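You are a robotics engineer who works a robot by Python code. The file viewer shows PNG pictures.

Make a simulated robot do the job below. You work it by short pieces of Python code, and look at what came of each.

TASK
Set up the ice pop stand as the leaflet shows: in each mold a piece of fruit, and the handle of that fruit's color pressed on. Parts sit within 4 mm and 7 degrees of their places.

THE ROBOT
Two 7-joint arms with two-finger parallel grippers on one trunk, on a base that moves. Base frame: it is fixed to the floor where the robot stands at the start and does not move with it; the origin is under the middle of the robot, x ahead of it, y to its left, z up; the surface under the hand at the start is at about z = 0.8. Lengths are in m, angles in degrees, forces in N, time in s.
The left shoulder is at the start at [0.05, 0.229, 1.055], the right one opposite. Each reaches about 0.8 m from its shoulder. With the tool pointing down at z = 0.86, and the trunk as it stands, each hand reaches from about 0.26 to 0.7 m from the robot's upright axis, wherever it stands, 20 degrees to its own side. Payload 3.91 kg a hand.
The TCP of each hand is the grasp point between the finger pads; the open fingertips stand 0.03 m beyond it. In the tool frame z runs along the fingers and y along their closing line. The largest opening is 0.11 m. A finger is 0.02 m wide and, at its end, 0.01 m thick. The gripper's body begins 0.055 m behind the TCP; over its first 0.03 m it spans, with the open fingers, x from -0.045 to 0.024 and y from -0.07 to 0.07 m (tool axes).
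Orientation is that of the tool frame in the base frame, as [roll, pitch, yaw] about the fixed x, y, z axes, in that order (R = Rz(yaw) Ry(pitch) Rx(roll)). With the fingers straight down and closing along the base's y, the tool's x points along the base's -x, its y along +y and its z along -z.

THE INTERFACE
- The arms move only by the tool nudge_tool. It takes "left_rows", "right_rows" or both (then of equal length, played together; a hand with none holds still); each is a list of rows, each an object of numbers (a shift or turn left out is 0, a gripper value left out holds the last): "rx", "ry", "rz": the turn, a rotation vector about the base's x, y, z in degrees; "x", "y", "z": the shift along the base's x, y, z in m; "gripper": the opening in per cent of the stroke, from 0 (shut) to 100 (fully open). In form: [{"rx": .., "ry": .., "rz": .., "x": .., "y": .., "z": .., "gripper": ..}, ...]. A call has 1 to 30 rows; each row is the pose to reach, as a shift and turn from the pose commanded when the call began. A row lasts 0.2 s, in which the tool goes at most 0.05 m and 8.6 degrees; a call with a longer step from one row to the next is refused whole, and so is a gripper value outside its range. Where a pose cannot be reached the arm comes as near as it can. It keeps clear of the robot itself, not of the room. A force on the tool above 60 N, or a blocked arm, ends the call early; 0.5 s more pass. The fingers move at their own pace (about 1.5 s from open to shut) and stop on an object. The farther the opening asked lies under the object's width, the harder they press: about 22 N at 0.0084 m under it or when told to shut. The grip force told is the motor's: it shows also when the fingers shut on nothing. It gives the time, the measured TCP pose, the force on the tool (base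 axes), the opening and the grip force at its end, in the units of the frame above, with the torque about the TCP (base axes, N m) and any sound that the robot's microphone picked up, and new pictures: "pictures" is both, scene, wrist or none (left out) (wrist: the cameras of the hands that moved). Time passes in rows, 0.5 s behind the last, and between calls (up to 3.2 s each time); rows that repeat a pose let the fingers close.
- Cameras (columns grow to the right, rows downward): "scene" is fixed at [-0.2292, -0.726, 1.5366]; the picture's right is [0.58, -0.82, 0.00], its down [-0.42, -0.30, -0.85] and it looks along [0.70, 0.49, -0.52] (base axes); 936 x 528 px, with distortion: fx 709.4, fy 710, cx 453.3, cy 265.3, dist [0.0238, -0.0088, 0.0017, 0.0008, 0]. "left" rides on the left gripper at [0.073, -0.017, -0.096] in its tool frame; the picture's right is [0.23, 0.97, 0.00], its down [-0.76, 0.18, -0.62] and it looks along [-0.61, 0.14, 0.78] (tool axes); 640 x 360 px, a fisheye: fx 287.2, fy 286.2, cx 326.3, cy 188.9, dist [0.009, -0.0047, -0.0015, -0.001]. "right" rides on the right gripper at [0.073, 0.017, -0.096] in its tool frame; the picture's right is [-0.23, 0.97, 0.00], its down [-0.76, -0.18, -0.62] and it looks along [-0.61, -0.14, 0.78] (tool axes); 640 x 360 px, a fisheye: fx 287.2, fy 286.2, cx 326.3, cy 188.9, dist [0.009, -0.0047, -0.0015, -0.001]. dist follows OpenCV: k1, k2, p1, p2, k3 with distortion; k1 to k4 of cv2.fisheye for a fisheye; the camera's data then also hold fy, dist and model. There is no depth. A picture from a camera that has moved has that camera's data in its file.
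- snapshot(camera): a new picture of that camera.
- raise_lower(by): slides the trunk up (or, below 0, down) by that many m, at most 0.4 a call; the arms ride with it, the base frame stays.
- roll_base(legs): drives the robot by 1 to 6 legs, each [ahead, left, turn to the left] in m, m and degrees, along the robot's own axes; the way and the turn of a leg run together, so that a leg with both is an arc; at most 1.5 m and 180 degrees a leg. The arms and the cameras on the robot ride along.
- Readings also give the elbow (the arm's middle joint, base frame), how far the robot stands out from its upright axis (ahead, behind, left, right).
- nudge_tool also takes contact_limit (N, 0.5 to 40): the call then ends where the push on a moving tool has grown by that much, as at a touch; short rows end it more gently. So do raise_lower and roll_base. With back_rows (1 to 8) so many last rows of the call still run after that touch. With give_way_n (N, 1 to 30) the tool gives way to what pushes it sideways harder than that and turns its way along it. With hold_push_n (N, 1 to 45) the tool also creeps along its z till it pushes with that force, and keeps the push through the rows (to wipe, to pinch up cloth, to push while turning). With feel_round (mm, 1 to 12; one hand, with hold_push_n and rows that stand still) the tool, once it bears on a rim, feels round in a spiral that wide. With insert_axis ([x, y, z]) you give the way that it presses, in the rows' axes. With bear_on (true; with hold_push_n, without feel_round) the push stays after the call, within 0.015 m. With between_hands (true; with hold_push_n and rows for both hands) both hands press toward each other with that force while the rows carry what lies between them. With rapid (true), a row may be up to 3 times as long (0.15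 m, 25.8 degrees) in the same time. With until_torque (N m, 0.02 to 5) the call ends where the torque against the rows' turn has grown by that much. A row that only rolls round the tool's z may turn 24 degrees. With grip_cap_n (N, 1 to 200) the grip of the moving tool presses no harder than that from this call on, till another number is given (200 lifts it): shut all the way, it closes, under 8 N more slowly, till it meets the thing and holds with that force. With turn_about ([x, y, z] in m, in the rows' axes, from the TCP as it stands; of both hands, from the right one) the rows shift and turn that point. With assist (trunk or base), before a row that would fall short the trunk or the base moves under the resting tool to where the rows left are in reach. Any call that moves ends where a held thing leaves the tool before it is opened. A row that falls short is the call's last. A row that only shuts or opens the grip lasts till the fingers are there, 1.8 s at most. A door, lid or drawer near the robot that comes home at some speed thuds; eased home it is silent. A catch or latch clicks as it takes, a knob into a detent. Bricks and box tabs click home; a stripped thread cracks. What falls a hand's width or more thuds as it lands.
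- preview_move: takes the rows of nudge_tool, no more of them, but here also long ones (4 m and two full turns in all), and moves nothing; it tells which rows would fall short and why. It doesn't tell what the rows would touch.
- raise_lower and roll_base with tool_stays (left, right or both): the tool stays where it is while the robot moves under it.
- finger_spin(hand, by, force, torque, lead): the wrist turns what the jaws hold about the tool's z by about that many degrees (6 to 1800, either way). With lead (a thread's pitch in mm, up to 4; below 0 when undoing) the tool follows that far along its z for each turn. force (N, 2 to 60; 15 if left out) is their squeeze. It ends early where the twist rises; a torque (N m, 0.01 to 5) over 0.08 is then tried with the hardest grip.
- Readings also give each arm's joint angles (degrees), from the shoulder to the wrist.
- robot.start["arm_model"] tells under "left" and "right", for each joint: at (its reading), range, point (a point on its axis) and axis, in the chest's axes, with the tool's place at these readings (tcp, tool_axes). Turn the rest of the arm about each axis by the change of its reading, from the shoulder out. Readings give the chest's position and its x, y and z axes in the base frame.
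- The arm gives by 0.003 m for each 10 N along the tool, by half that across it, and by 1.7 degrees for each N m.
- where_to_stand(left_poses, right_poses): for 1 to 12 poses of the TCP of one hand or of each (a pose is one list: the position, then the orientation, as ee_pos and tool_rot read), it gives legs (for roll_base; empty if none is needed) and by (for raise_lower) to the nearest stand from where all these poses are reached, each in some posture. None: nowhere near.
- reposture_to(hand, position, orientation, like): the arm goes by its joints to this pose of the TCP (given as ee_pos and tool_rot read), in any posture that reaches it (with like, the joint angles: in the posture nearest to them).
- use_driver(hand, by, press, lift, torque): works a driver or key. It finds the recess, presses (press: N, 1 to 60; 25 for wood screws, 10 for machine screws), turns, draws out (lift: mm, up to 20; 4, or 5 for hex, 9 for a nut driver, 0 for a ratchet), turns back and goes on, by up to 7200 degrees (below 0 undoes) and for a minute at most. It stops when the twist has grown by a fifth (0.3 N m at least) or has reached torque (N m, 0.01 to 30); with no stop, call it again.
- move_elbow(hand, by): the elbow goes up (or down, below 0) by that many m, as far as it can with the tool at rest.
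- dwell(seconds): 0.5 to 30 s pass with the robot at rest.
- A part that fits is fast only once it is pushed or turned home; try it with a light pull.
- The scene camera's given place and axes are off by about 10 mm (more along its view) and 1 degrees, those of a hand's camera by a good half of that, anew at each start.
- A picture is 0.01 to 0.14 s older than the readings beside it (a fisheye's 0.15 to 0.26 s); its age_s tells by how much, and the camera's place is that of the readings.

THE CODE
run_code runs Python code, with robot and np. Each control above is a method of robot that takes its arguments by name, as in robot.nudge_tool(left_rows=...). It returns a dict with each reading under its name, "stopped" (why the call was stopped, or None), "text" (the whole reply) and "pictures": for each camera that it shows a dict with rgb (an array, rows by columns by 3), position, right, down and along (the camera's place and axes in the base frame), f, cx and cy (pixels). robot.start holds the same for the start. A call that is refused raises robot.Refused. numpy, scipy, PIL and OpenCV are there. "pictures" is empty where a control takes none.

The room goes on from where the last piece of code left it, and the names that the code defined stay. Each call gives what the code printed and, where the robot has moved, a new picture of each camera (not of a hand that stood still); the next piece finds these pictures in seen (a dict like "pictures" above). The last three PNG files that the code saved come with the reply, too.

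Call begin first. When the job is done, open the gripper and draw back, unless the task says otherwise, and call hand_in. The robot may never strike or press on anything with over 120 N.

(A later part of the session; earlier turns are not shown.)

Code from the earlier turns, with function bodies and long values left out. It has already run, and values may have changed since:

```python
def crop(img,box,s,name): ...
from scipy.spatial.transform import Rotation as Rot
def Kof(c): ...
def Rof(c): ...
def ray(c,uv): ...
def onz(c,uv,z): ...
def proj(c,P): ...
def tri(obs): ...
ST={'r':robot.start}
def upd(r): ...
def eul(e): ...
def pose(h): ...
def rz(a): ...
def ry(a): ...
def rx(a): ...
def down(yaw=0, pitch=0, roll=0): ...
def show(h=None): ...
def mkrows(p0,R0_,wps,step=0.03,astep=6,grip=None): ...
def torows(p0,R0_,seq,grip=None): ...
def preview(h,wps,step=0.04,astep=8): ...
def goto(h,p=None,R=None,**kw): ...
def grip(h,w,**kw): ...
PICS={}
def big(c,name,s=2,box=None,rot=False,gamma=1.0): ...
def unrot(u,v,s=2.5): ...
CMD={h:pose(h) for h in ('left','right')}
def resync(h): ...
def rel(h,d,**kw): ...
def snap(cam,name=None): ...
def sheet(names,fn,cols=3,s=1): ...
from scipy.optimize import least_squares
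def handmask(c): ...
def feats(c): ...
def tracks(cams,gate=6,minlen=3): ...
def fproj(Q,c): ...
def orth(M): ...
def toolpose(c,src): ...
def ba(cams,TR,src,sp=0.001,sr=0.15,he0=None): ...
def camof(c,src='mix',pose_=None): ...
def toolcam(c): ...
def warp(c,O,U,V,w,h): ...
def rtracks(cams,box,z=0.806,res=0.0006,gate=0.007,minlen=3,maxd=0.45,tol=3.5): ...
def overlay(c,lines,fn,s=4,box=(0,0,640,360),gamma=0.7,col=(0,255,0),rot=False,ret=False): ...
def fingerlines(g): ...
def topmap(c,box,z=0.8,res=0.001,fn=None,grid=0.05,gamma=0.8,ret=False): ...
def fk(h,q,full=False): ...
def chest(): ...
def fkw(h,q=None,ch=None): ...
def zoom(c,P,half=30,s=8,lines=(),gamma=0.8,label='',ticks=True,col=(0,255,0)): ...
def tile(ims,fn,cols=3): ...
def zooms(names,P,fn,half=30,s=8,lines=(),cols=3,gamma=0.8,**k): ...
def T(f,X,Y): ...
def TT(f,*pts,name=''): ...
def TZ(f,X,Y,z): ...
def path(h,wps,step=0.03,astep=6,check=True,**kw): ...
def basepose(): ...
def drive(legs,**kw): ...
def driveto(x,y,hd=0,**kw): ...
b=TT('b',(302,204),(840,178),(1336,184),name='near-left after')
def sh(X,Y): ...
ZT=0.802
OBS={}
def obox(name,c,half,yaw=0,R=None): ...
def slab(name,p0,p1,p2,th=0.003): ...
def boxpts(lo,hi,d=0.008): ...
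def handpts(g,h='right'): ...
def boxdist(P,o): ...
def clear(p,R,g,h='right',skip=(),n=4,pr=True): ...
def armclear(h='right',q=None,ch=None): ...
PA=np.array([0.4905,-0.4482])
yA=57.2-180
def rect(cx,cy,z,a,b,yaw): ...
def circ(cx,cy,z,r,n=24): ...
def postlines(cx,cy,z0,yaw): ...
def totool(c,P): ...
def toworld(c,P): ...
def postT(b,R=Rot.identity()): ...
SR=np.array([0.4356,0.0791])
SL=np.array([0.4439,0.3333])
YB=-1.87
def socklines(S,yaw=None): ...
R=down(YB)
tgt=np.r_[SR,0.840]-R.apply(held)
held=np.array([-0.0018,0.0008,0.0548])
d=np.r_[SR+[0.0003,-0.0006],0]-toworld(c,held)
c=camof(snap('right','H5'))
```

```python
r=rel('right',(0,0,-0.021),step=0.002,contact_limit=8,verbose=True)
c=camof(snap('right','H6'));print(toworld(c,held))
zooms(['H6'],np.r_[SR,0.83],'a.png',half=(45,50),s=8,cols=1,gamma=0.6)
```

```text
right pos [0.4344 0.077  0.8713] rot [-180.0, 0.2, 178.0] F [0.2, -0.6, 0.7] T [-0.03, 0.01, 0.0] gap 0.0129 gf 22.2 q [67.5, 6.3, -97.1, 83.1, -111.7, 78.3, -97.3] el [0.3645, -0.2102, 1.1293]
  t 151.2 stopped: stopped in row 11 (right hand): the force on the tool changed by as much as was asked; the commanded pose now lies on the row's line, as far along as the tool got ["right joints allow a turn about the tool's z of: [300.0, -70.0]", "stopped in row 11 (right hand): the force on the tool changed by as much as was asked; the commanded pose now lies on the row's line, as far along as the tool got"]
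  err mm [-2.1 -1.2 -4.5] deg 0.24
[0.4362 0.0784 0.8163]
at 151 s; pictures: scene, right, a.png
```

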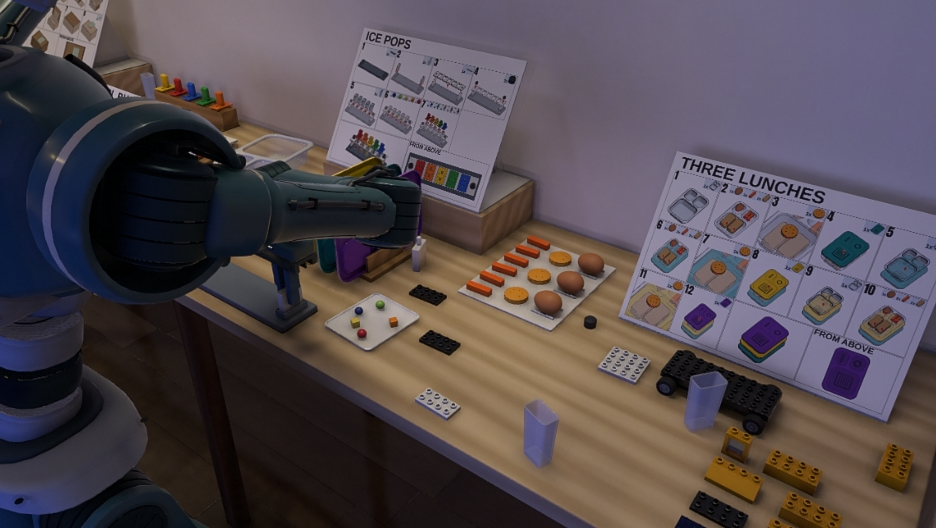

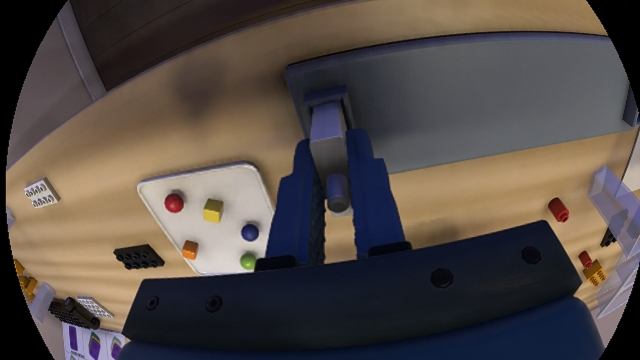

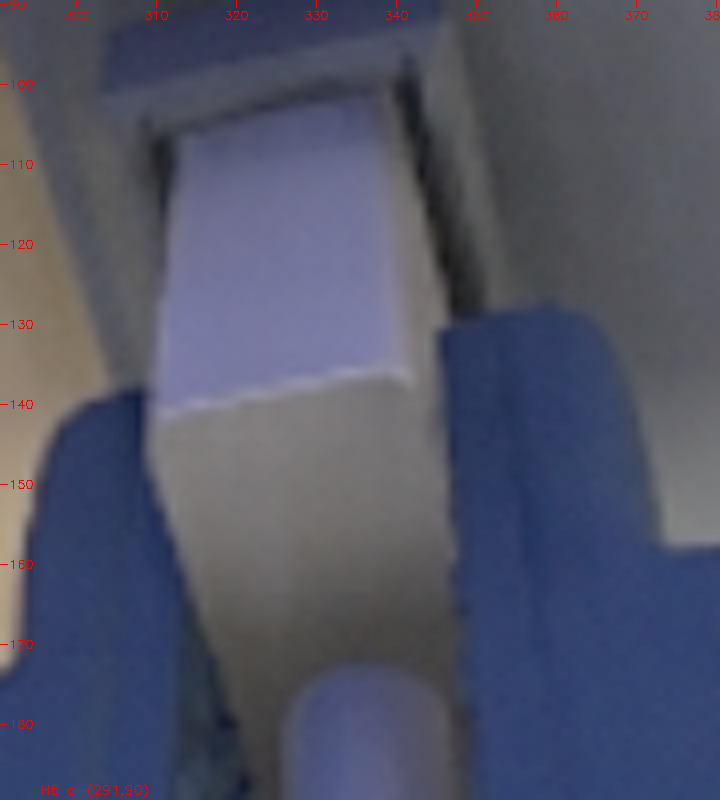

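```python
def press(h,N,rows=8,axis=None,**kw):
    k=dict(hold_push_n=N,**kw)
    if axis is not None: k['insert_axis']=list(axis)
    r=upd(robot.nudge_tool(**{h+'_rows':[{'x':0.0}]*rows},**k));resync(h);show(h);return r
r=press('right',15,10)
print(r['text'])
r=upd(robot.dwell(seconds=0.5));show('right')
```

```text
right pos [0.4345 0.0774 0.8711] rot [-180.0, 0.2, 178.0] F [-0.1, -2.2, 15.3] T [-0.06, 0.1, -0.02] gap 0.0129 gf 22.3 q [67.4, 6.2, -97.1, 82.9, -111.7, 78.2, -97.5] el [0.3645, -0.2102, 1.1293]
  t 153.3 stopped: None ["right joints allow a turn about the tool's z of: [300.0, -70.0]"]
clock: 153.3
left_ee_pos: [0.2494, 0.6554, 1.2192]
left_tool_rot: [-179.9, 0.2, -160.2]
left_ft_force: [0.2, -0.8, 0.0]
left_mean force: [-0.21, -0.09, -0.18]
left_ft_torque: [0.01, 0.0, 0.01]
left_finger_gap: 0.11
left_grasp_force: 0.0
left_joint angles: [113.3, 17.0, 75.7, 90.9, 67.6, 96.3, 87.7]
left_elbow: [0.3444, 0.3735, 1.3665]
right_ee_pos: [0.4345, 0.0774, 0.8711]
right_tool_rot: [-180.0, 0.2, 178.0]
right_ft_force: [-0.1, -2.2, 15.3]
right_mean force: [-0.72, -2.24, 13.53]
right_ft_torque: [-0.06, 0.1, -0.02]
right_finger_gap: 0.0129
right_grasp_force: 22.3
right_joint angles: [67.4, 6.2, -97.1, 82.9, -111.7, 78.2, -97.5]
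right_elbow: [0.3645, -0.2102, 1.1293]
right joints allow a turn about the tool's z of: [300.0, -70.0]
trunk travel left (down, up): [-0.47, 0.033]
robot x, y, heading: [0.0287, 0.0345, 0.2]
stands out: [0.448, 0.295, 0.69, 0.301]
chest position: [0.03, 0.0335, 1.2491]
chest axes: [[1.0, 0.003, 0.001], [-0.003, 1.0, 0.0003], [-0.001, -0.0003, 1.0]]
right pos [0.4344 0.0774 0.8711] rot [179.9, 0.2, 178.0] F [0.1, -1.5, 14.2] T [-0.09, 0.11, 0.02] gap 0.0129 gf 22.4 q [67.4, 6.2, -97.1, 82.9, -111.7, 78.2, -97.5] el [0.3645, -0.2102, 1.1293]
  t 153.9 stopped: None []
at 154 s; pictures: scene
```

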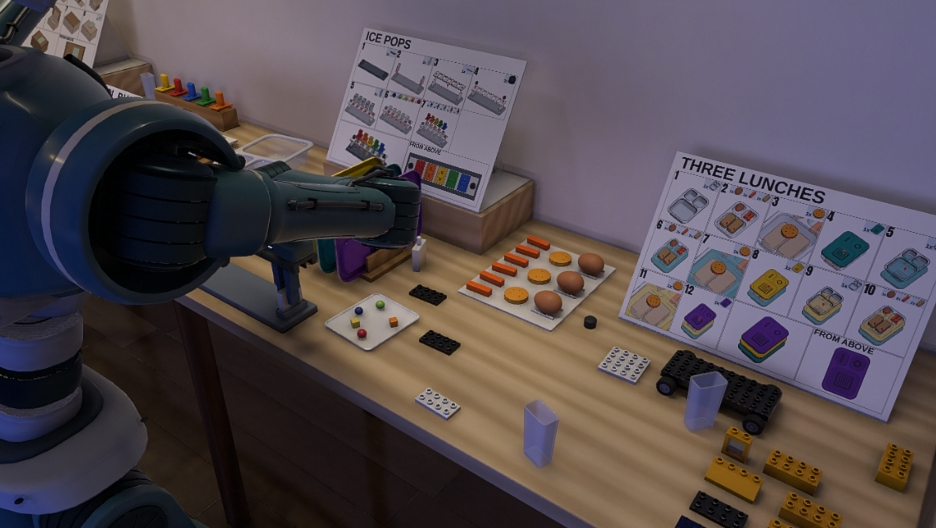

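```python
def meanF(h,s=1.0):
    r=upd(robot.dwell(seconds=s));f=np.array(r[h+'_mean force']);print('meanF',f,'pos',r[h+'_ee_pos']);return f
def raw(h,d,n=1,hold=1,**kw):
    rows=[dict(x=d[0]*i/n,y=d[1]*i/n,z=d[2]*i/n) for i in range(1,n+1)];rows+=[rows[-1]]*hold
    r=upd(robot.nudge_tool(**{h+'_rows':rows},**kw));resync(h)
    if r['stopped'] or 'sound' in r['text']: show(h)
    return r
raw('right',(0,0,0.004),2);meanF('right');snap('right','H7')
raw('right',(0,0,0.004),2);meanF('right',2);snap('right','H8')
zooms(['H7','H8'],(330,110),'a.png',half=(55,50),s=7,cols=2,gamma=0.6)
```

```text
meanF [-0.89  0.05  6.24] pos [0.4346, 0.0774, 0.8712]
meanF [-0.29  1.11 -0.7 ] pos [0.4324, 0.0773, 0.8709]
at 158 s; pictures: scene, a.png
```

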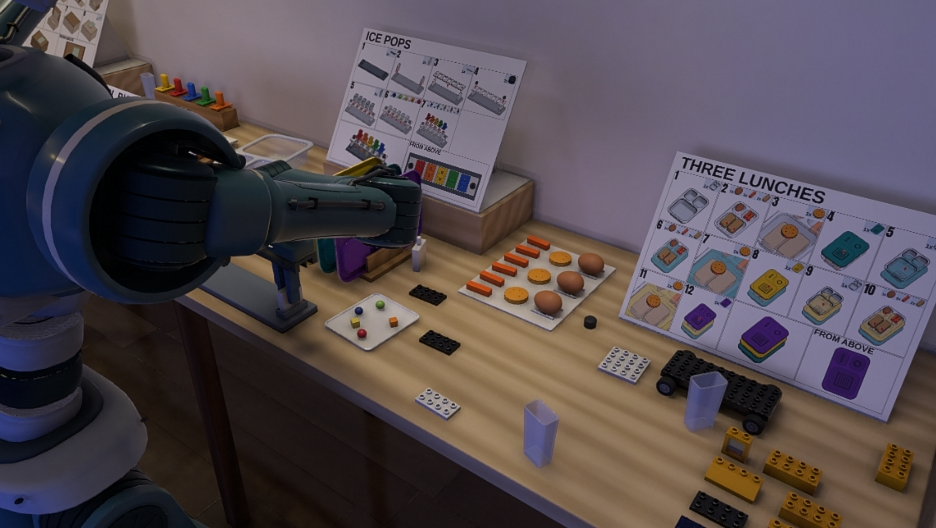

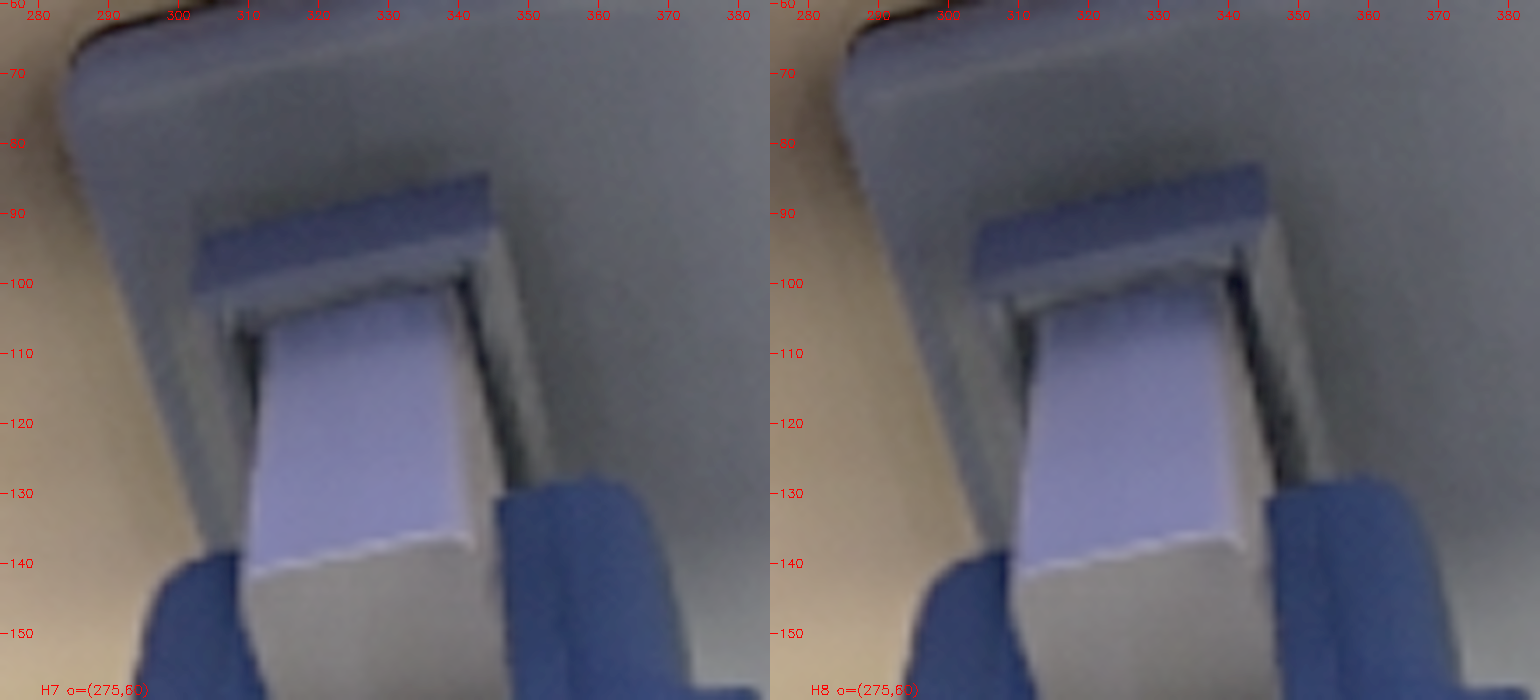

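```python
raw('right',(0,0,0.003),2);meanF('right',2);snap('right','H9')
raw('right',(0,0,-0.009),6,contact_limit=6)
press('right',22,10);snap('right','H10')
zooms(['H7','H9','H10'],(330,110),'a.png',half=(45,50),s=6,cols=3,gamma=0.6)
```

```text
meanF [ 0.03  0.36 -0.21] pos [0.4335, 0.0764, 0.8746]
right pos [0.434  0.0765 0.8707] rot [179.9, 0.2, 178.0] F [-0.3, 0.3, 1.1] T [0.02, 0.05, -0.01] gap 0.0129 gf 22.3 q [67.6, 6.3, -97.2, 83.0, -111.5, 78.2, -97.4] el [0.3685, -0.2077, 1.1302]
  t 162.9 stopped: stopped in row 6 (right hand): the force on the tool changed by as much as was asked; the commanded pose now lies on the row's line, as far along as the tool got ["right joints allow a turn about the tool's z of: [300.0, -70.0]", "stopped in row 6 (right hand): the force on the tool changed by as much as was asked; the commanded pose now lies on the row's line, as far along as the tool got"]
right pos [0.4344 0.0782 0.8701] rot [179.8, 0.2, 178.1] F [-1.9, -2.5, 22.3] T [-0.08, 0.01, -0.04] gap 0.013 gf 22.3 q [67.4, 6.1, -97.3, 82.6, -111.7, 77.9, -97.6] el [0.3675, -0.2097, 1.1306]
  t 165.3 stopped: None ["right joints allow a turn about the tool's z of: [300.0, -70.0]"]
at 165 s; pictures: scene, a.png
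```

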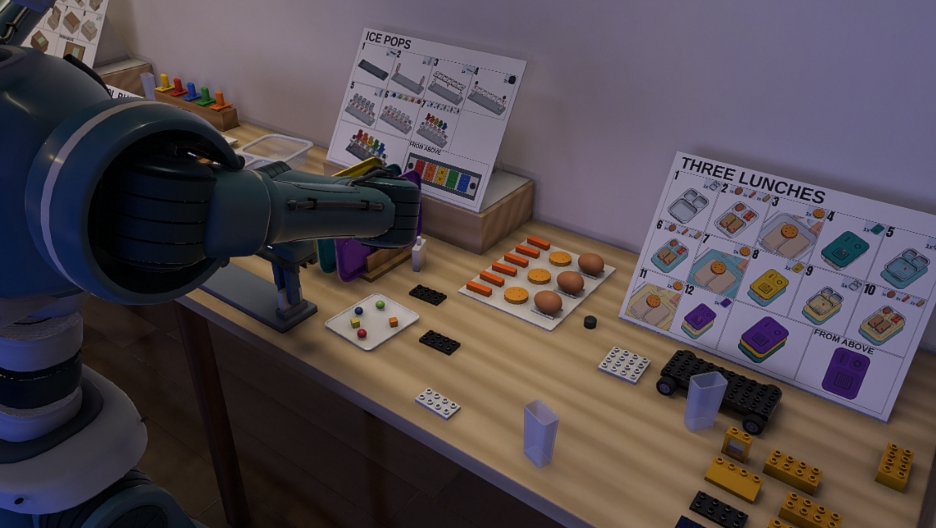

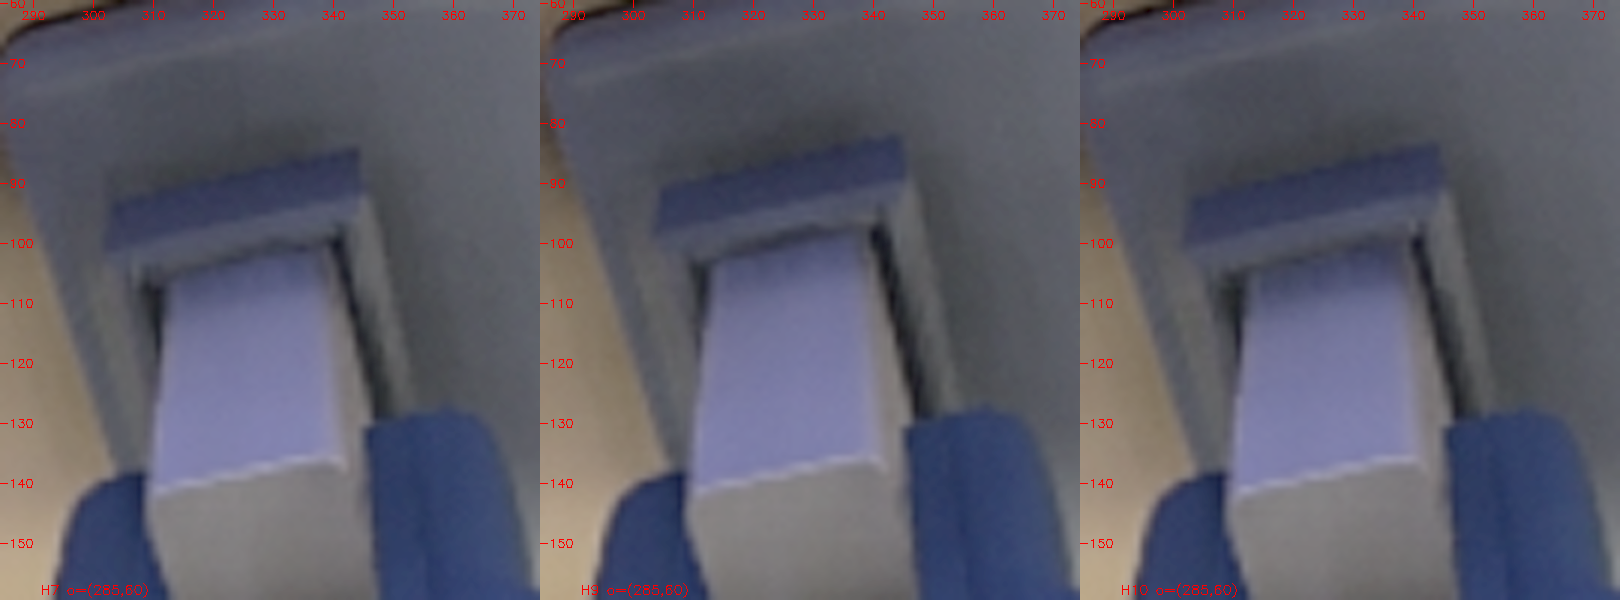

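```python
def ease(h,target=2.0,k=0.00045):
    for i in range(4):
        f=np.array(ST['r'].get(h+'_mean force',ST['r'][h+'_ft_force']))[2] if i else ST['r'][h+'_ft_force'][2]
        if f<target+1.5: break
        raw(h,(0,0,(f-target)*k*0.85),2,hold=3)
    print('eased',ST['r'][h+'_ft_force'],ST['r'][h+'_ee_pos'])
ease('right')
grip('right',0.035)
raw('right',(0,0,0.07),5)
snap('right','H11');show('right')
zooms(['H11'],np.r_[SR,0.85],'a.png',half=(55,60),s=7,lines=postlines(*SR,0.816,YB),cols=1)
obox('postR',(*SR,0.849),(0.022,0.007,0.033),YB)
PB=np.array([0.6985,-0.0005]);yB=17.6
def tilted(point,yaw,pitch,back=0.0):
    R=down(yaw,pitch);return np.array(point)-R.apply([0,0,back]),R
for pit in (15,20,25,30,35):
    p,R=tilted(np.r_[PB,0.836],yB+90,pit,0.02);print(pit,p);clear(p,R,0.065,skip=['postB'])
```

```text
eased [1.3, 1.0, 2.6] [0.4343, 0.0781, 0.8703]
right pos [0.4333 0.0767 0.8693] rot [180.0, 0.3, 178.2] F [0.0, 0.8, 0.0] T [-0.01, 0.02, -0.01] gap 0.0348 gf 0.3 q [67.5, 6.3, -97.5, 83.1, -111.7, 78.0, -97.3] el [0.3681, -0.2106, 1.1236]
  t 168.4 stopped: None ["right joints allow a turn about the tool's z of: [300.0, -70.0]"]
right pos [0.4334 0.0775 0.939 ] rot [180.0, 0.4, 178.2] F [0.0, -0.6, -0.1] T [0.02, -0.02, 0.03] gap 0.0348 gf 0.0 q [73.9, 7.8, -93.2, 89.6, -106.3, 84.6, -94.8] el [0.3822, -0.2161, 1.1647]
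  t 170.0 stopped: None ["right joints allow a turn about the tool's z of: [290.0, -70.0]"]
15 [ 0.7001 -0.0054  0.8553]
clear mm [(10, 'housing', 'lids'), (14, 'palm', 'lids'), (22, 'finger', 'table'), (26, 'finger', 'lids')]
20 [ 0.7006 -0.007   0.8548]
clear mm [(17, 'housing', 'lids'), (21, 'finger', 'table'), (24, 'palm', 'lids'), (26, 'finger', 'lids')]
25 [ 0.7011 -0.0086  0.8541]
clear mm [(21, 'finger', 'table'), (24, 'housing', 'lids'), (25, 'finger', 'lids'), (33, 'palm', 'lids')]
30 [ 0.7015 -0.01    0.8533]
clear mm [(20, 'finger', 'table'), (25, 'finger', 'lids'), (27, 'palm', 'popleaf'), (29, 'palm', 'box')]
35 [ 0.702  -0.0114  0.8524]
clear mm [(20, 'finger', 'table'), (22, 'palm', 'popleaf'), (23, 'palm', 'box'), (25, 'finger', 'lids')]
at 170 s; pictures: scene, right, a.png
```

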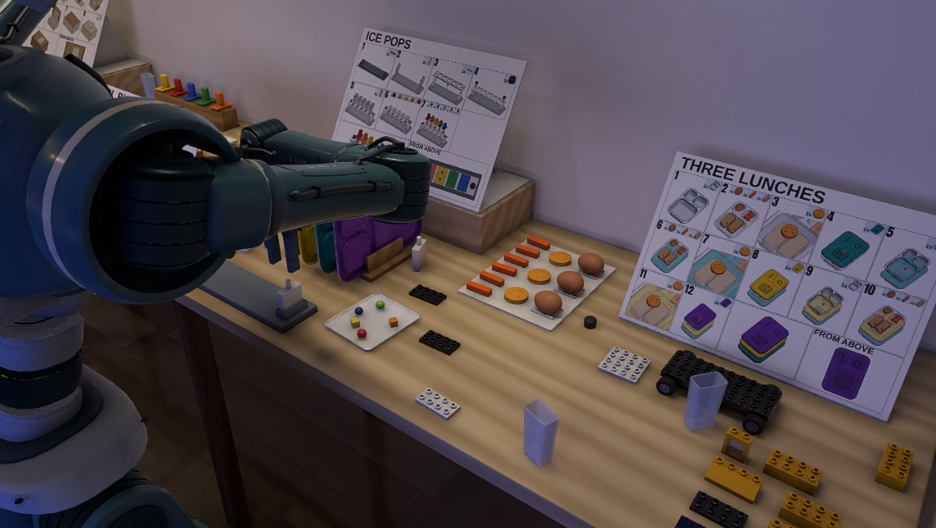

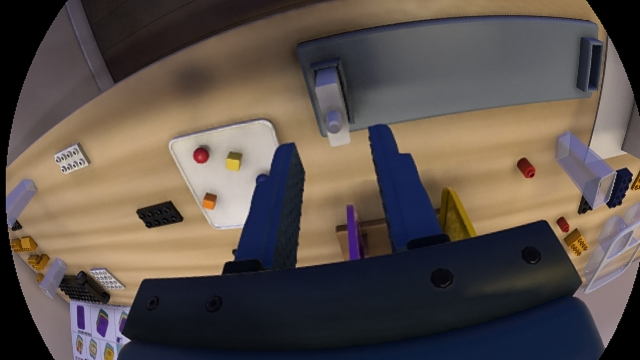

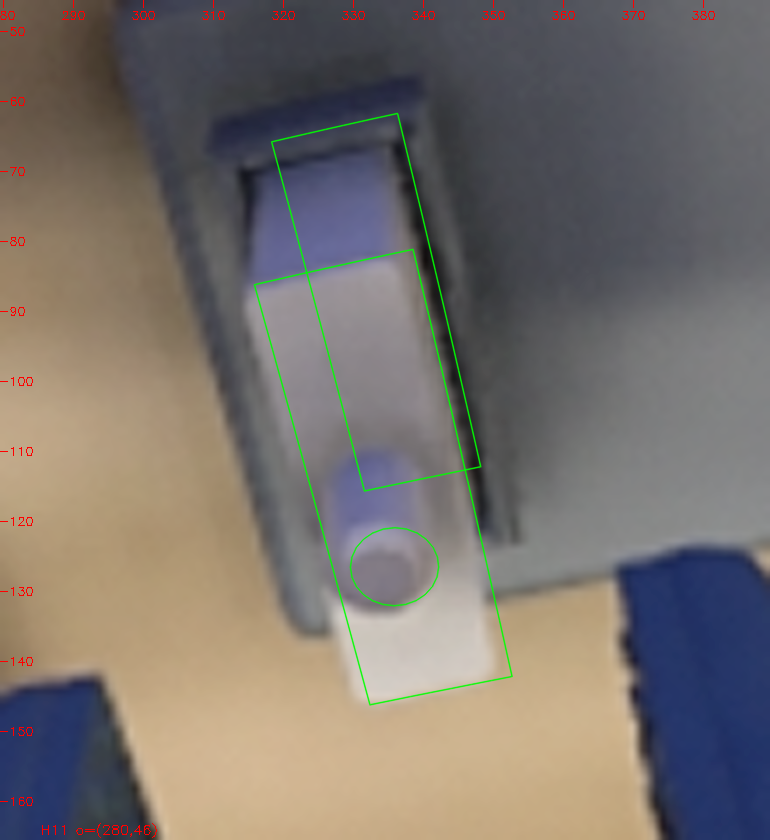

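```python
resync('right')
path('right',[((0.43,0.05,1.02),down(-2)),((0.43,-0.2,1.03),down(-90)),((0.36,-0.38,1.03),down(-180)),((0.26,-0.47,1.03),down(-255)),((0.24,-0.45,1.03),down(-255,30))],hold=2)
c=camof(snap('right','B1'));show('right')
b=basepose()
L=[[ (b[0]+dx,b[1],z) for z in (0.3,1.3)] for dx in (0.1,0.15,0.2,0.25)]+[[(b[0]+0.0,b[1],z),(b[0]+0.3,b[1],z)] for z in (0.6,0.8,1.0)]
overlay(c,L,'a.png',2.5,gamma=0.55,rot=True)
```

```text
Traceback (most recent call last):
  File "code36", line 2, in <module>
    path('right',[((0.43,0.05,1.02),down(-2)),((0.43,-0.2,1.03),down(-90)),((0.36,-0.38,1.03),down(-180)),((0.26,-0.47,1.03),down(-255)),((0.24,-0.45,1.03),down(-255,30))],hold=2)
    ~~~~^^^^^^^^^^^^^^^^^^^^^^^^^^^^^^^^^^^^^^^^^^^^^^^^^^^^^^^^^^^^^^^^^^^^^^^^^^^^^^^^^^^^^^^^^^^^^^^^^^^^^^^^^^^^^^^^^^^^^^^^^^^^^^^^^^^^^^^^^^^^^^^^^^^^^^^^^^^^^^^^^^^^^^^^^^^
  File "code20", line 10, in path
    if 'every row' not in t: raise RuntimeError('preview: '+t)
                             ^^^^^^^^^^^^^^^^^^^^^^^^^^^^^^^^^
RuntimeError: preview: right hand would fall short: row 21, 22, 23, 24, 25, 26, 27, 28, 29, 30 (row 21: joint 7 at its end (1 is at the shoulder); short by 0.006 m and 152.0 degrees; another posture of the arm reaches the last pose; with assist the robot looks for a place from which the rows are in reach)
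at 170 s; pictures: scene
```

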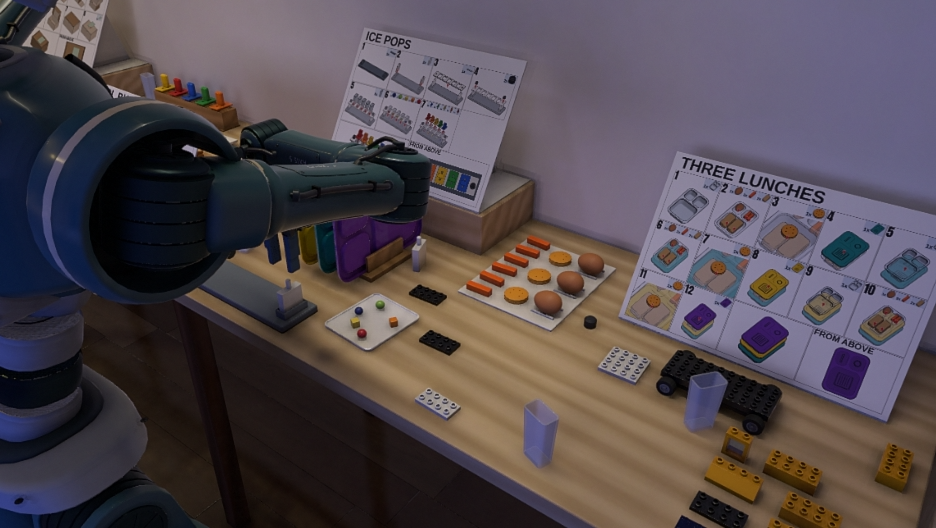

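```python
def path(h,wps,step=0.03,astep=6,grip=None,verbose=False,hold=0,check=True,**kw):
    p0,R0_=CMD[h];w2=[];pa,Ra=p0,R0_
    for p,R in wps:
        pa=pa if p is None else np.array(p,float); Ra=Ra if R is None else R; w2.append((pa,Ra))
    seq=mkrows(p0,R0_,w2,step,astep); seq+=[seq[-1]]*hold
    while seq:
        k=min(len(seq),int(min(30,165//astep)))
        ch,seq=seq[:k],seq[k:]
        rows=torows(p0,R0_,ch,grip)
        if check:
            t=robot.preview_move(**{h+'_rows':rows})['text']
            if 'every row' not in t: raise RuntimeError('preview: '+t)
        r=upd(robot.nudge_tool(**{h+'_rows':rows},**kw))
        if r['stopped']:
            resync(h); break
        p0,R0_=ch[-1]; CMD[h]=(p0,R0_)
        if 'sound' in r['text'] or 'heard' in r['text']: show(h)
    p,Rr=pose(h)
    e=np.array(w2[-1][0])-p; ea=np.degrees((w2[-1][1]*Rr.inv()).magnitude())
    if verbose or r['stopped'] or np.linalg.norm(e)>0.005 or ea>2 or 'short' in r['text']:
        show(h); print('  err mm',np.round(e*1000,1),'deg',round(ea,2))
    return r
path('right',[((0.43,0.05,1.02),down(-2)),((0.43,-0.2,1.03),down(-90)),((0.36,-0.38,1.03),down(-180)),((0.26,-0.47,1.03),down(-255)),((0.24,-0.45,1.03),down(-255,30))],hold=2)
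c=camof(snap('right','B1'));show('right')
b=basepose()
L=[[ (b[0]+dx,b[1],z) for z in (0.3,1.3)] for dx in (0.1,0.15,0.2,0.25)]+[[(b[0]+0.0,b[1],z),(b[0]+0.3,b[1],z)] for z in (0.6,0.8,1.0)]
overlay(c,L,'a.png',2.5,gamma=0.55,rot=True)
```

```text
right pos [ 0.2401 -0.4509  1.0308] rot [-180.0, 29.3, -75.1] F [0.1, -0.4, -0.5] T [0.01, 0.01, -0.01] gap 0.0348 gf 0.1 q [73.3, 113.4, -90.6, 106.9, -61.0, 85.0, 63.1] el [-0.0178, -0.4845, 1.2836]
  t 181.3 stopped: None ["right joints allow a turn about the tool's z of: [110.0, -240.0]"]
at 181 s; pictures: scene, right, a.png
```

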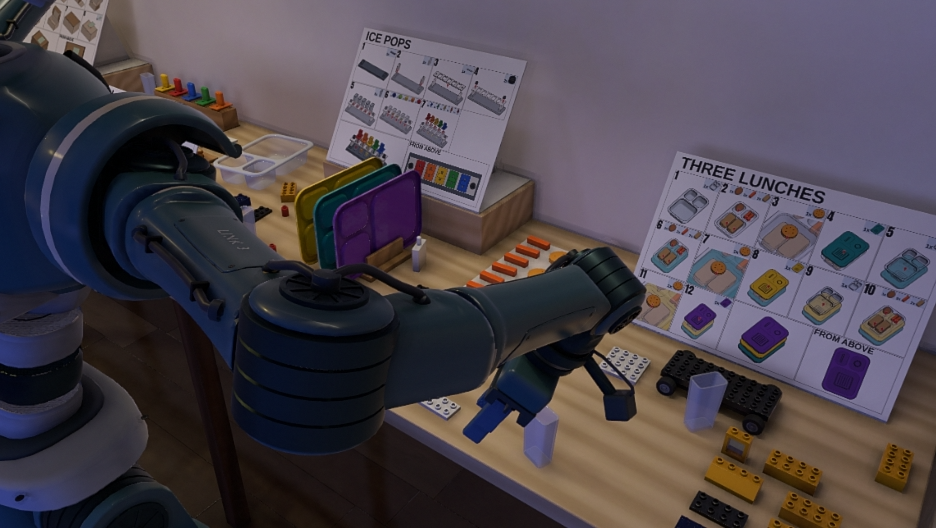

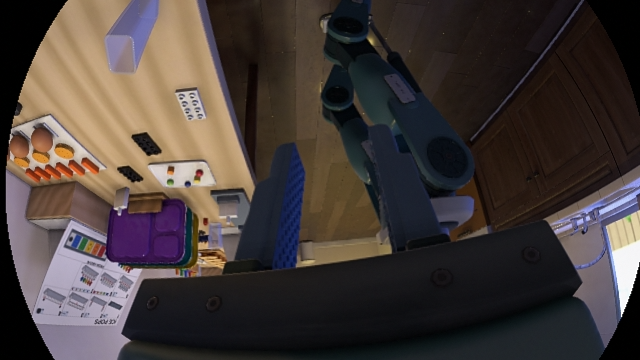

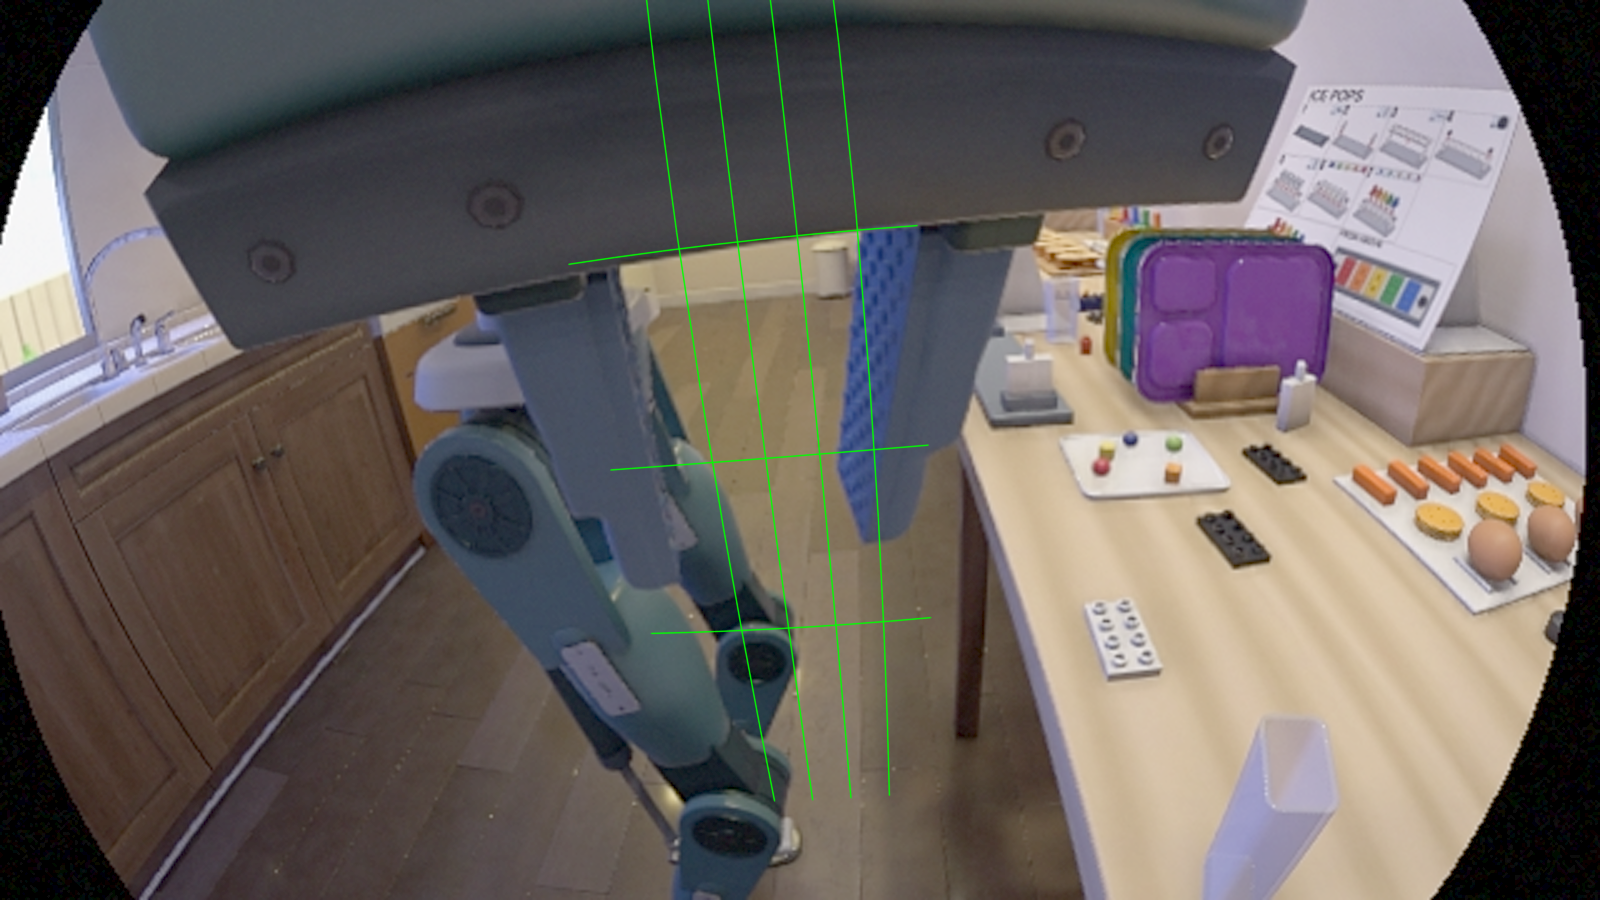

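```python
goto('right',(0.36,-0.40,1.05),down(-255,10))
driveto(0.16,0.08,0)
pB,RB=tilted(np.r_[PB,0.836],yB+90,25,0.02)
hov=pB-RB.apply([0,0,0.075])
clear(hov,RB,0.065)
path('right',[((0.62,-0.15,1.03),RB),(hov,RB)],grip=66/1.1,hold=2)
snap('right','I0');show('right');armclear()
zooms(['I0'],np.r_[PB,0.83],'a.png',half=(55,55),s=8,lines=postlines(*PB,ZT,yB),cols=1)
```

```text
base [0.1599 0.078  0.3   ] out [0.393, 0.295, 0.691, 0.596] chest [0.1615, 0.0785, 1.2465] stopped None []
clear mm [(35, 'finger', 'postB'), (50, 'finger', 'popleaf'), (51, 'finger', 'box'), (55, 'finger', 'lids')]
right pos [ 0.7125 -0.0391  0.9212] rot [-180.0, 25.0, -72.3] F [0.1, -0.2, 0.8] T [0.02, -0.04, -0.01] gap 0.0659 gf 0.0 q [68.1, 25.5, -78.6, 60.0, -83.2, 75.6, 101.3] el [0.4817, -0.267, 1.1437]
  t 188.0 stopped: None ["right joints allow a turn about the tool's z of: [70.0, -270.0]"]
arm clear right [(109, 'fore', 'popleaf'), (148, 'fore', 'lids'), (161, 'fore', 'box')]
at 188 s; pictures: scene, right, left, a.png
```

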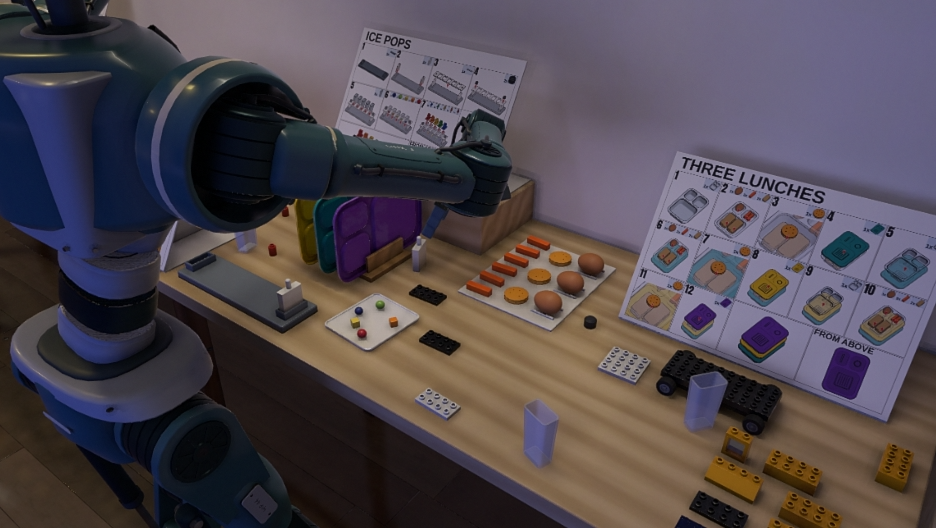

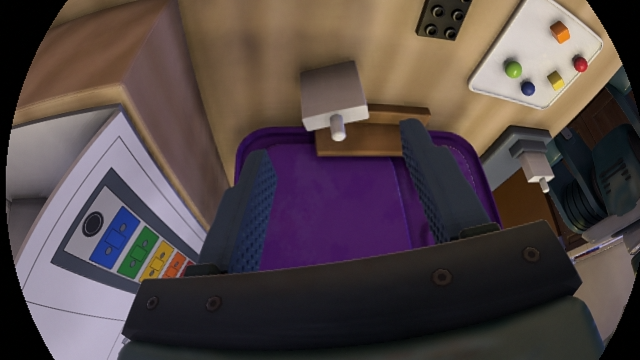

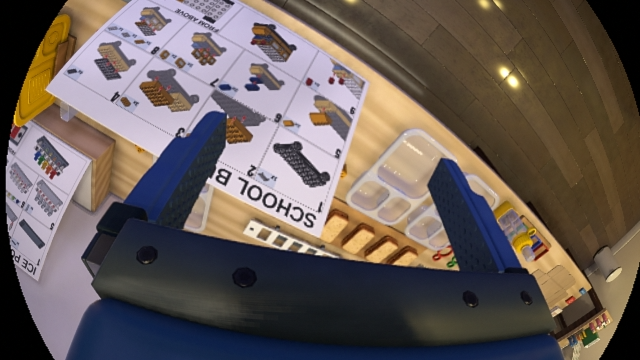

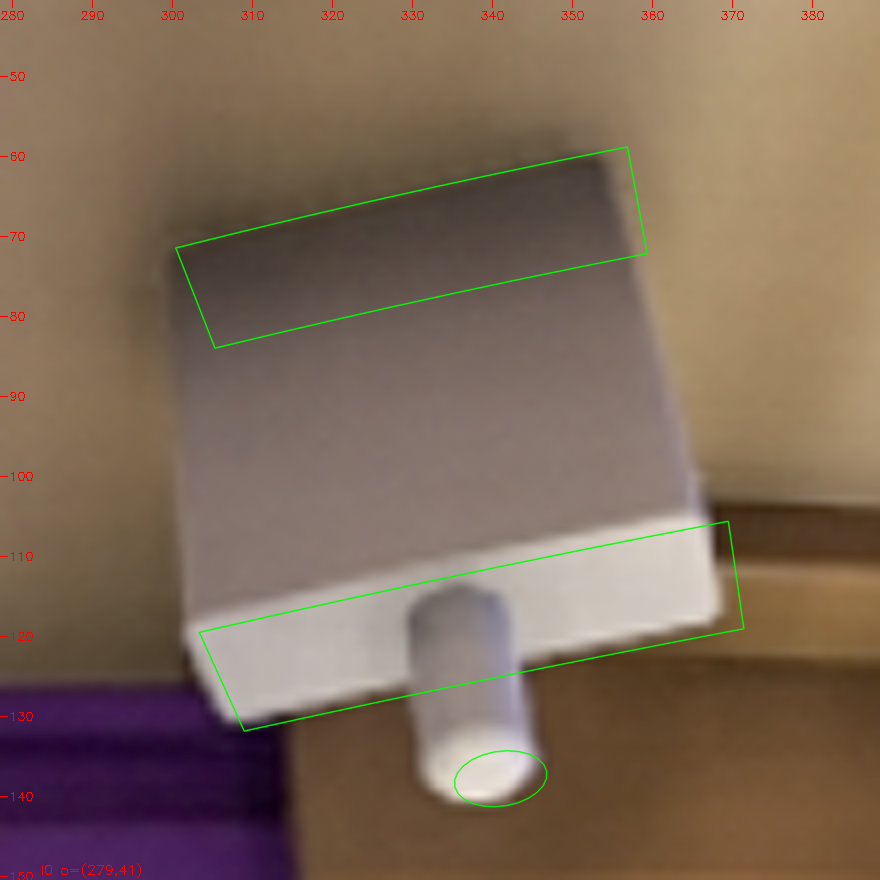

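```python
c=camof(PICS['I0']);off=c['P']-CMD['right'][0];print('off',off)
corr=rz(yB).apply([0.0015,0,0])-off*0.6
r=goto('right',pB+corr,RB,step=0.008,contact_limit=5,hold=1,verbose=True)
if not r['stopped']:
    snap('right','I1')
    grip('right',0.0);snap('right','I2');gp=CMD['right']
    goto('right',pB+corr+[0,-0.005,0.025],step=0.008)
    goto('right',hov+[0,-0.02,0.02],hold=1,verbose=True);snap('right','I3')
    zooms(['I1','I2','I3'],(330,150),'a.png',half=(65,75),s=4,cols=3)
```

```text
off [ 0.0023  0.0001 -0.0004]
right pos [ 0.7007 -0.0088  0.856 ] rot [-179.9, 25.0, -72.4] F [0.4, -0.1, -0.1] T [-0.02, 0.02, 0.01] gap 0.0659 gf 0.1 q [62.6, 19.7, -80.5, 53.9, -85.5, 69.0, 99.2] el [0.4776, -0.2355, 1.1129]
  t 191.5 stopped: None ["right joints allow a turn about the tool's z of: [70.0, -270.0]"]
  err mm [ 0.4  0.6 -1.6] deg 0.1
right pos [ 0.7012 -0.0084  0.856 ] rot [-180.0, 25.0, -72.3] F [0.5, -0.3, 0.1] T [0.0, -0.02, 0.01] gap 0.0428 gf 21.8 q [62.6, 19.5, -80.5, 53.6, -85.5, 69.1, 99.1] el [0.4806, -0.2326, 1.114]
  t 192.6 stopped: None ["right joints allow a turn about the tool's z of: [70.0, -270.0]"]
right pos [ 0.7097 -0.0596  0.9432] rot [-179.9, 25.0, -72.3] F [-0.7, -0.9, -1.0] T [0.02, 0.02, -0.03] gap 0.0428 gf 22.0 q [69.5, 29.5, -77.8, 64.0, -82.2, 77.7, 101.9] el [0.4745, -0.2833, 1.154]
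  t 195.4 stopped: None ["right joints allow a turn about the tool's z of: [70.0, -270.0]"]
  err mm [ 0.9  0.8 -1.1] deg 0.11
at 195 s; pictures: scene, right, a.png
```

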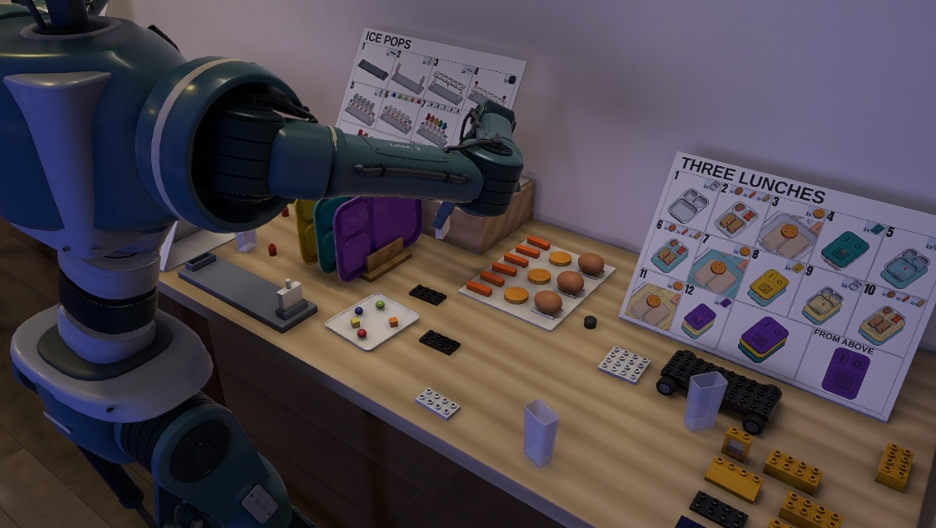

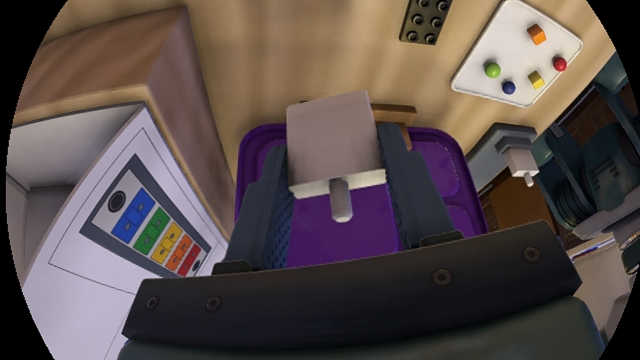

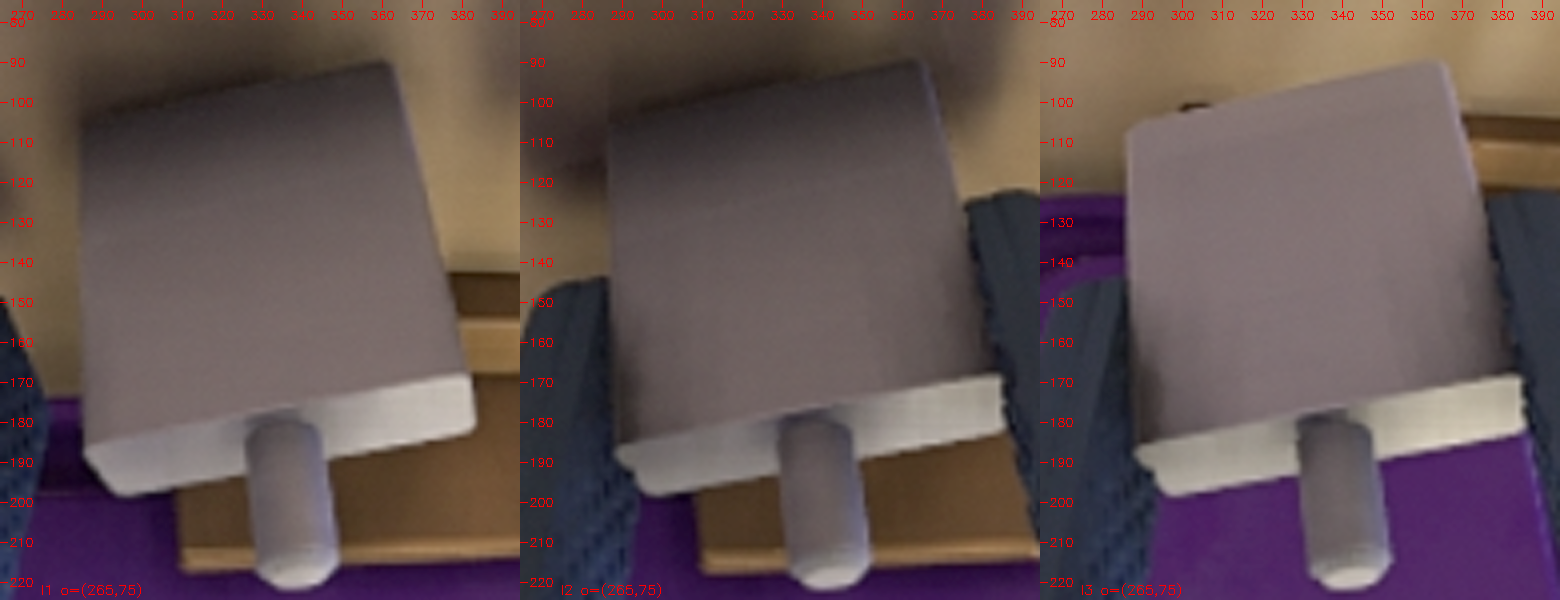

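```python
del OBS['postB']
def fitpose(obs,p0,R0_,sp=0.01,sr=10,name=''):
    """obs: list of (cam,uv,model point); returns p,R"""
    def f(x):
        R=Rot.from_rotvec(x[3:])*R0_
        e=[(proj(c,R.apply(m)+p0+x[:3])-uv)/0.5 for c,uv,m in obs]
        return np.r_[np.ravel(e),x[:3]/sp,np.degrees(x[3:])/sr]
    s=least_squares(f,np.zeros(6),x_scale=[1e-3]*3+[1e-2]*3);x=s.x
    print(name,'shift mm',x[:3]*1000,'turn deg',np.degrees(x[3:]),'max px',np.abs(s.fun[:-6]).max()*0.5)
    return p0+x[:3],Rot.from_rotvec(x[3:])*R0_
c2=camof(PICS['I2']);hp0=totool(c2,np.r_[PB+[0.0006,0],ZT]);hR0=c2['R'].inv()*rz(yB);print(hp0)
tc=toolcam(PICS['I3'])
def postL(p,R): return [R.apply(l)+p for l in postlines(0,0,0,0)]
zooms([tc],(333,155),'a.png',half=(65,75),s=7,cols=1,lines=postL(hp0,hR0))
Rl=rz(YB-yB)*RB
pl=np.r_[SL,0.816]-Rl.apply(hp0);print(pl);clear(pl,Rl,0.06,n=6)
```

```text
[ 0.0155 -0.      0.0521]
[0.4436 0.3253 0.8698]
clear mm [(31, 'finger', 'bus'), (34, 'finger', 'M3'), (35, 'housing', 'bus'), (36, 'finger', 'table'), (43, 'housing', 'M3'), (46, 'palm', 'bus')]
at 195 s; pictures: a.png
```

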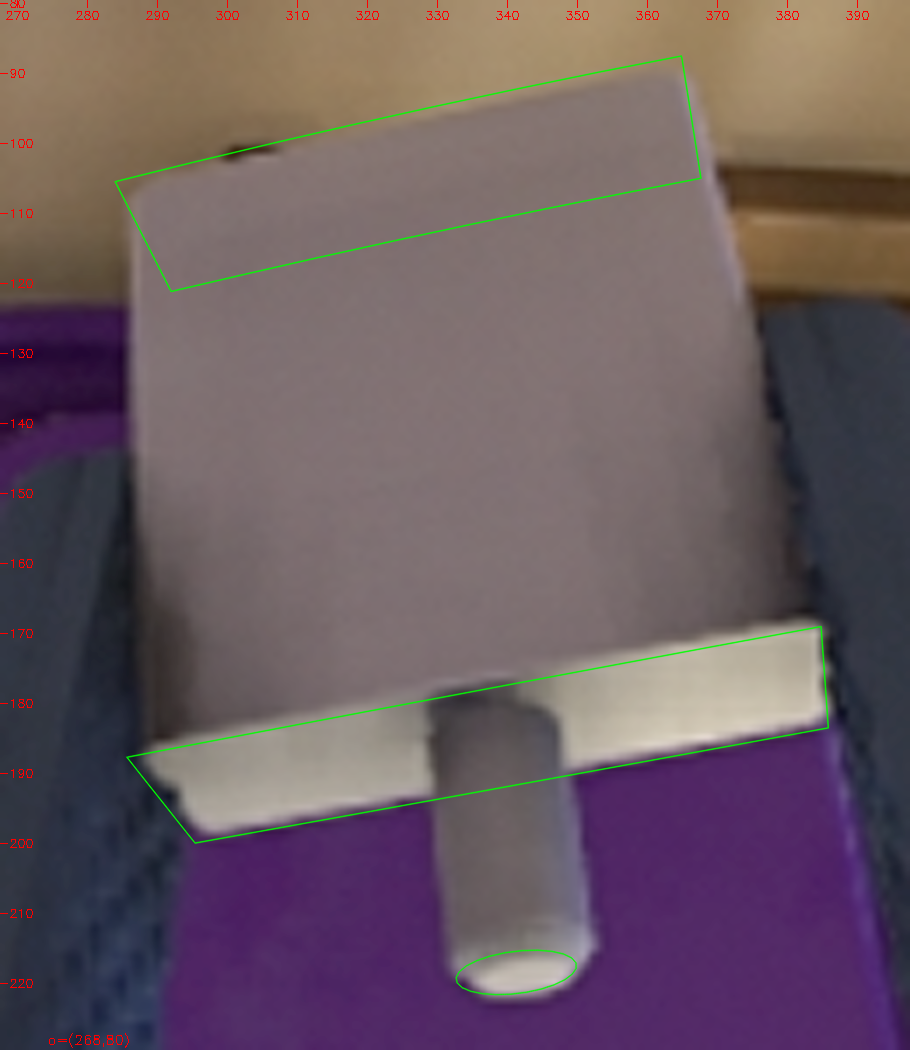

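```python
hp=hp0+[0,0.0006,0];hR=hR0
path('right',[((0.66,-0.15,1.02),None),((0.56,-0.2,1.06),None)])
driveto(0.03,0.45,0)
hovl=pl+[0,0,0.04]
clear(hovl+[0,0,0.05],Rl,0.044)
path('right',[((0.44,0.27,1.0),Rl),(hovl+[0,0,0.03],Rl)],hold=2);snap('right','I4')
goto('right',hovl+[0,0.0,0.0],Rl,hold=2)
c=camof(snap('right','I5'));show('right');armclear()
zooms(['I4','I5'],np.r_[SL,0.83],'a.png',half=(60,40),s=9,lines=socklines(SL),cols=1,gamma=0.6)
```

```text
base [0.0308 0.4507 0.2   ] out [0.473, 0.295, 0.69, 0.582] chest [0.0293, 0.4549, 1.2465] stopped None []
clear mm [(31, 'finger', 'bus'), (38, 'housing', 'bus'), (52, 'palm', 'bus'), (63, 'finger', 'M3')]
right pos [0.4451 0.3269 0.9084] rot [179.8, 24.8, -91.9] F [-0.5, -1.2, -0.2] T [0.01, 0.01, 0.01] gap 0.0428 gf 21.4 q [59.0, 48.4, -81.7, 105.7, -99.5, 60.2, 144.7] el [0.2711, 0.0077, 1.1406]
  t 205.2 stopped: None ["right joints allow a turn about the tool's z of: [30.0, -310.0]"]
arm clear right [(104, 'fore', 'bus'), (118, 'fore', 'lids'), (160, 'fore', 'busback')]
at 205 s; pictures: scene, right, left, a.png
```

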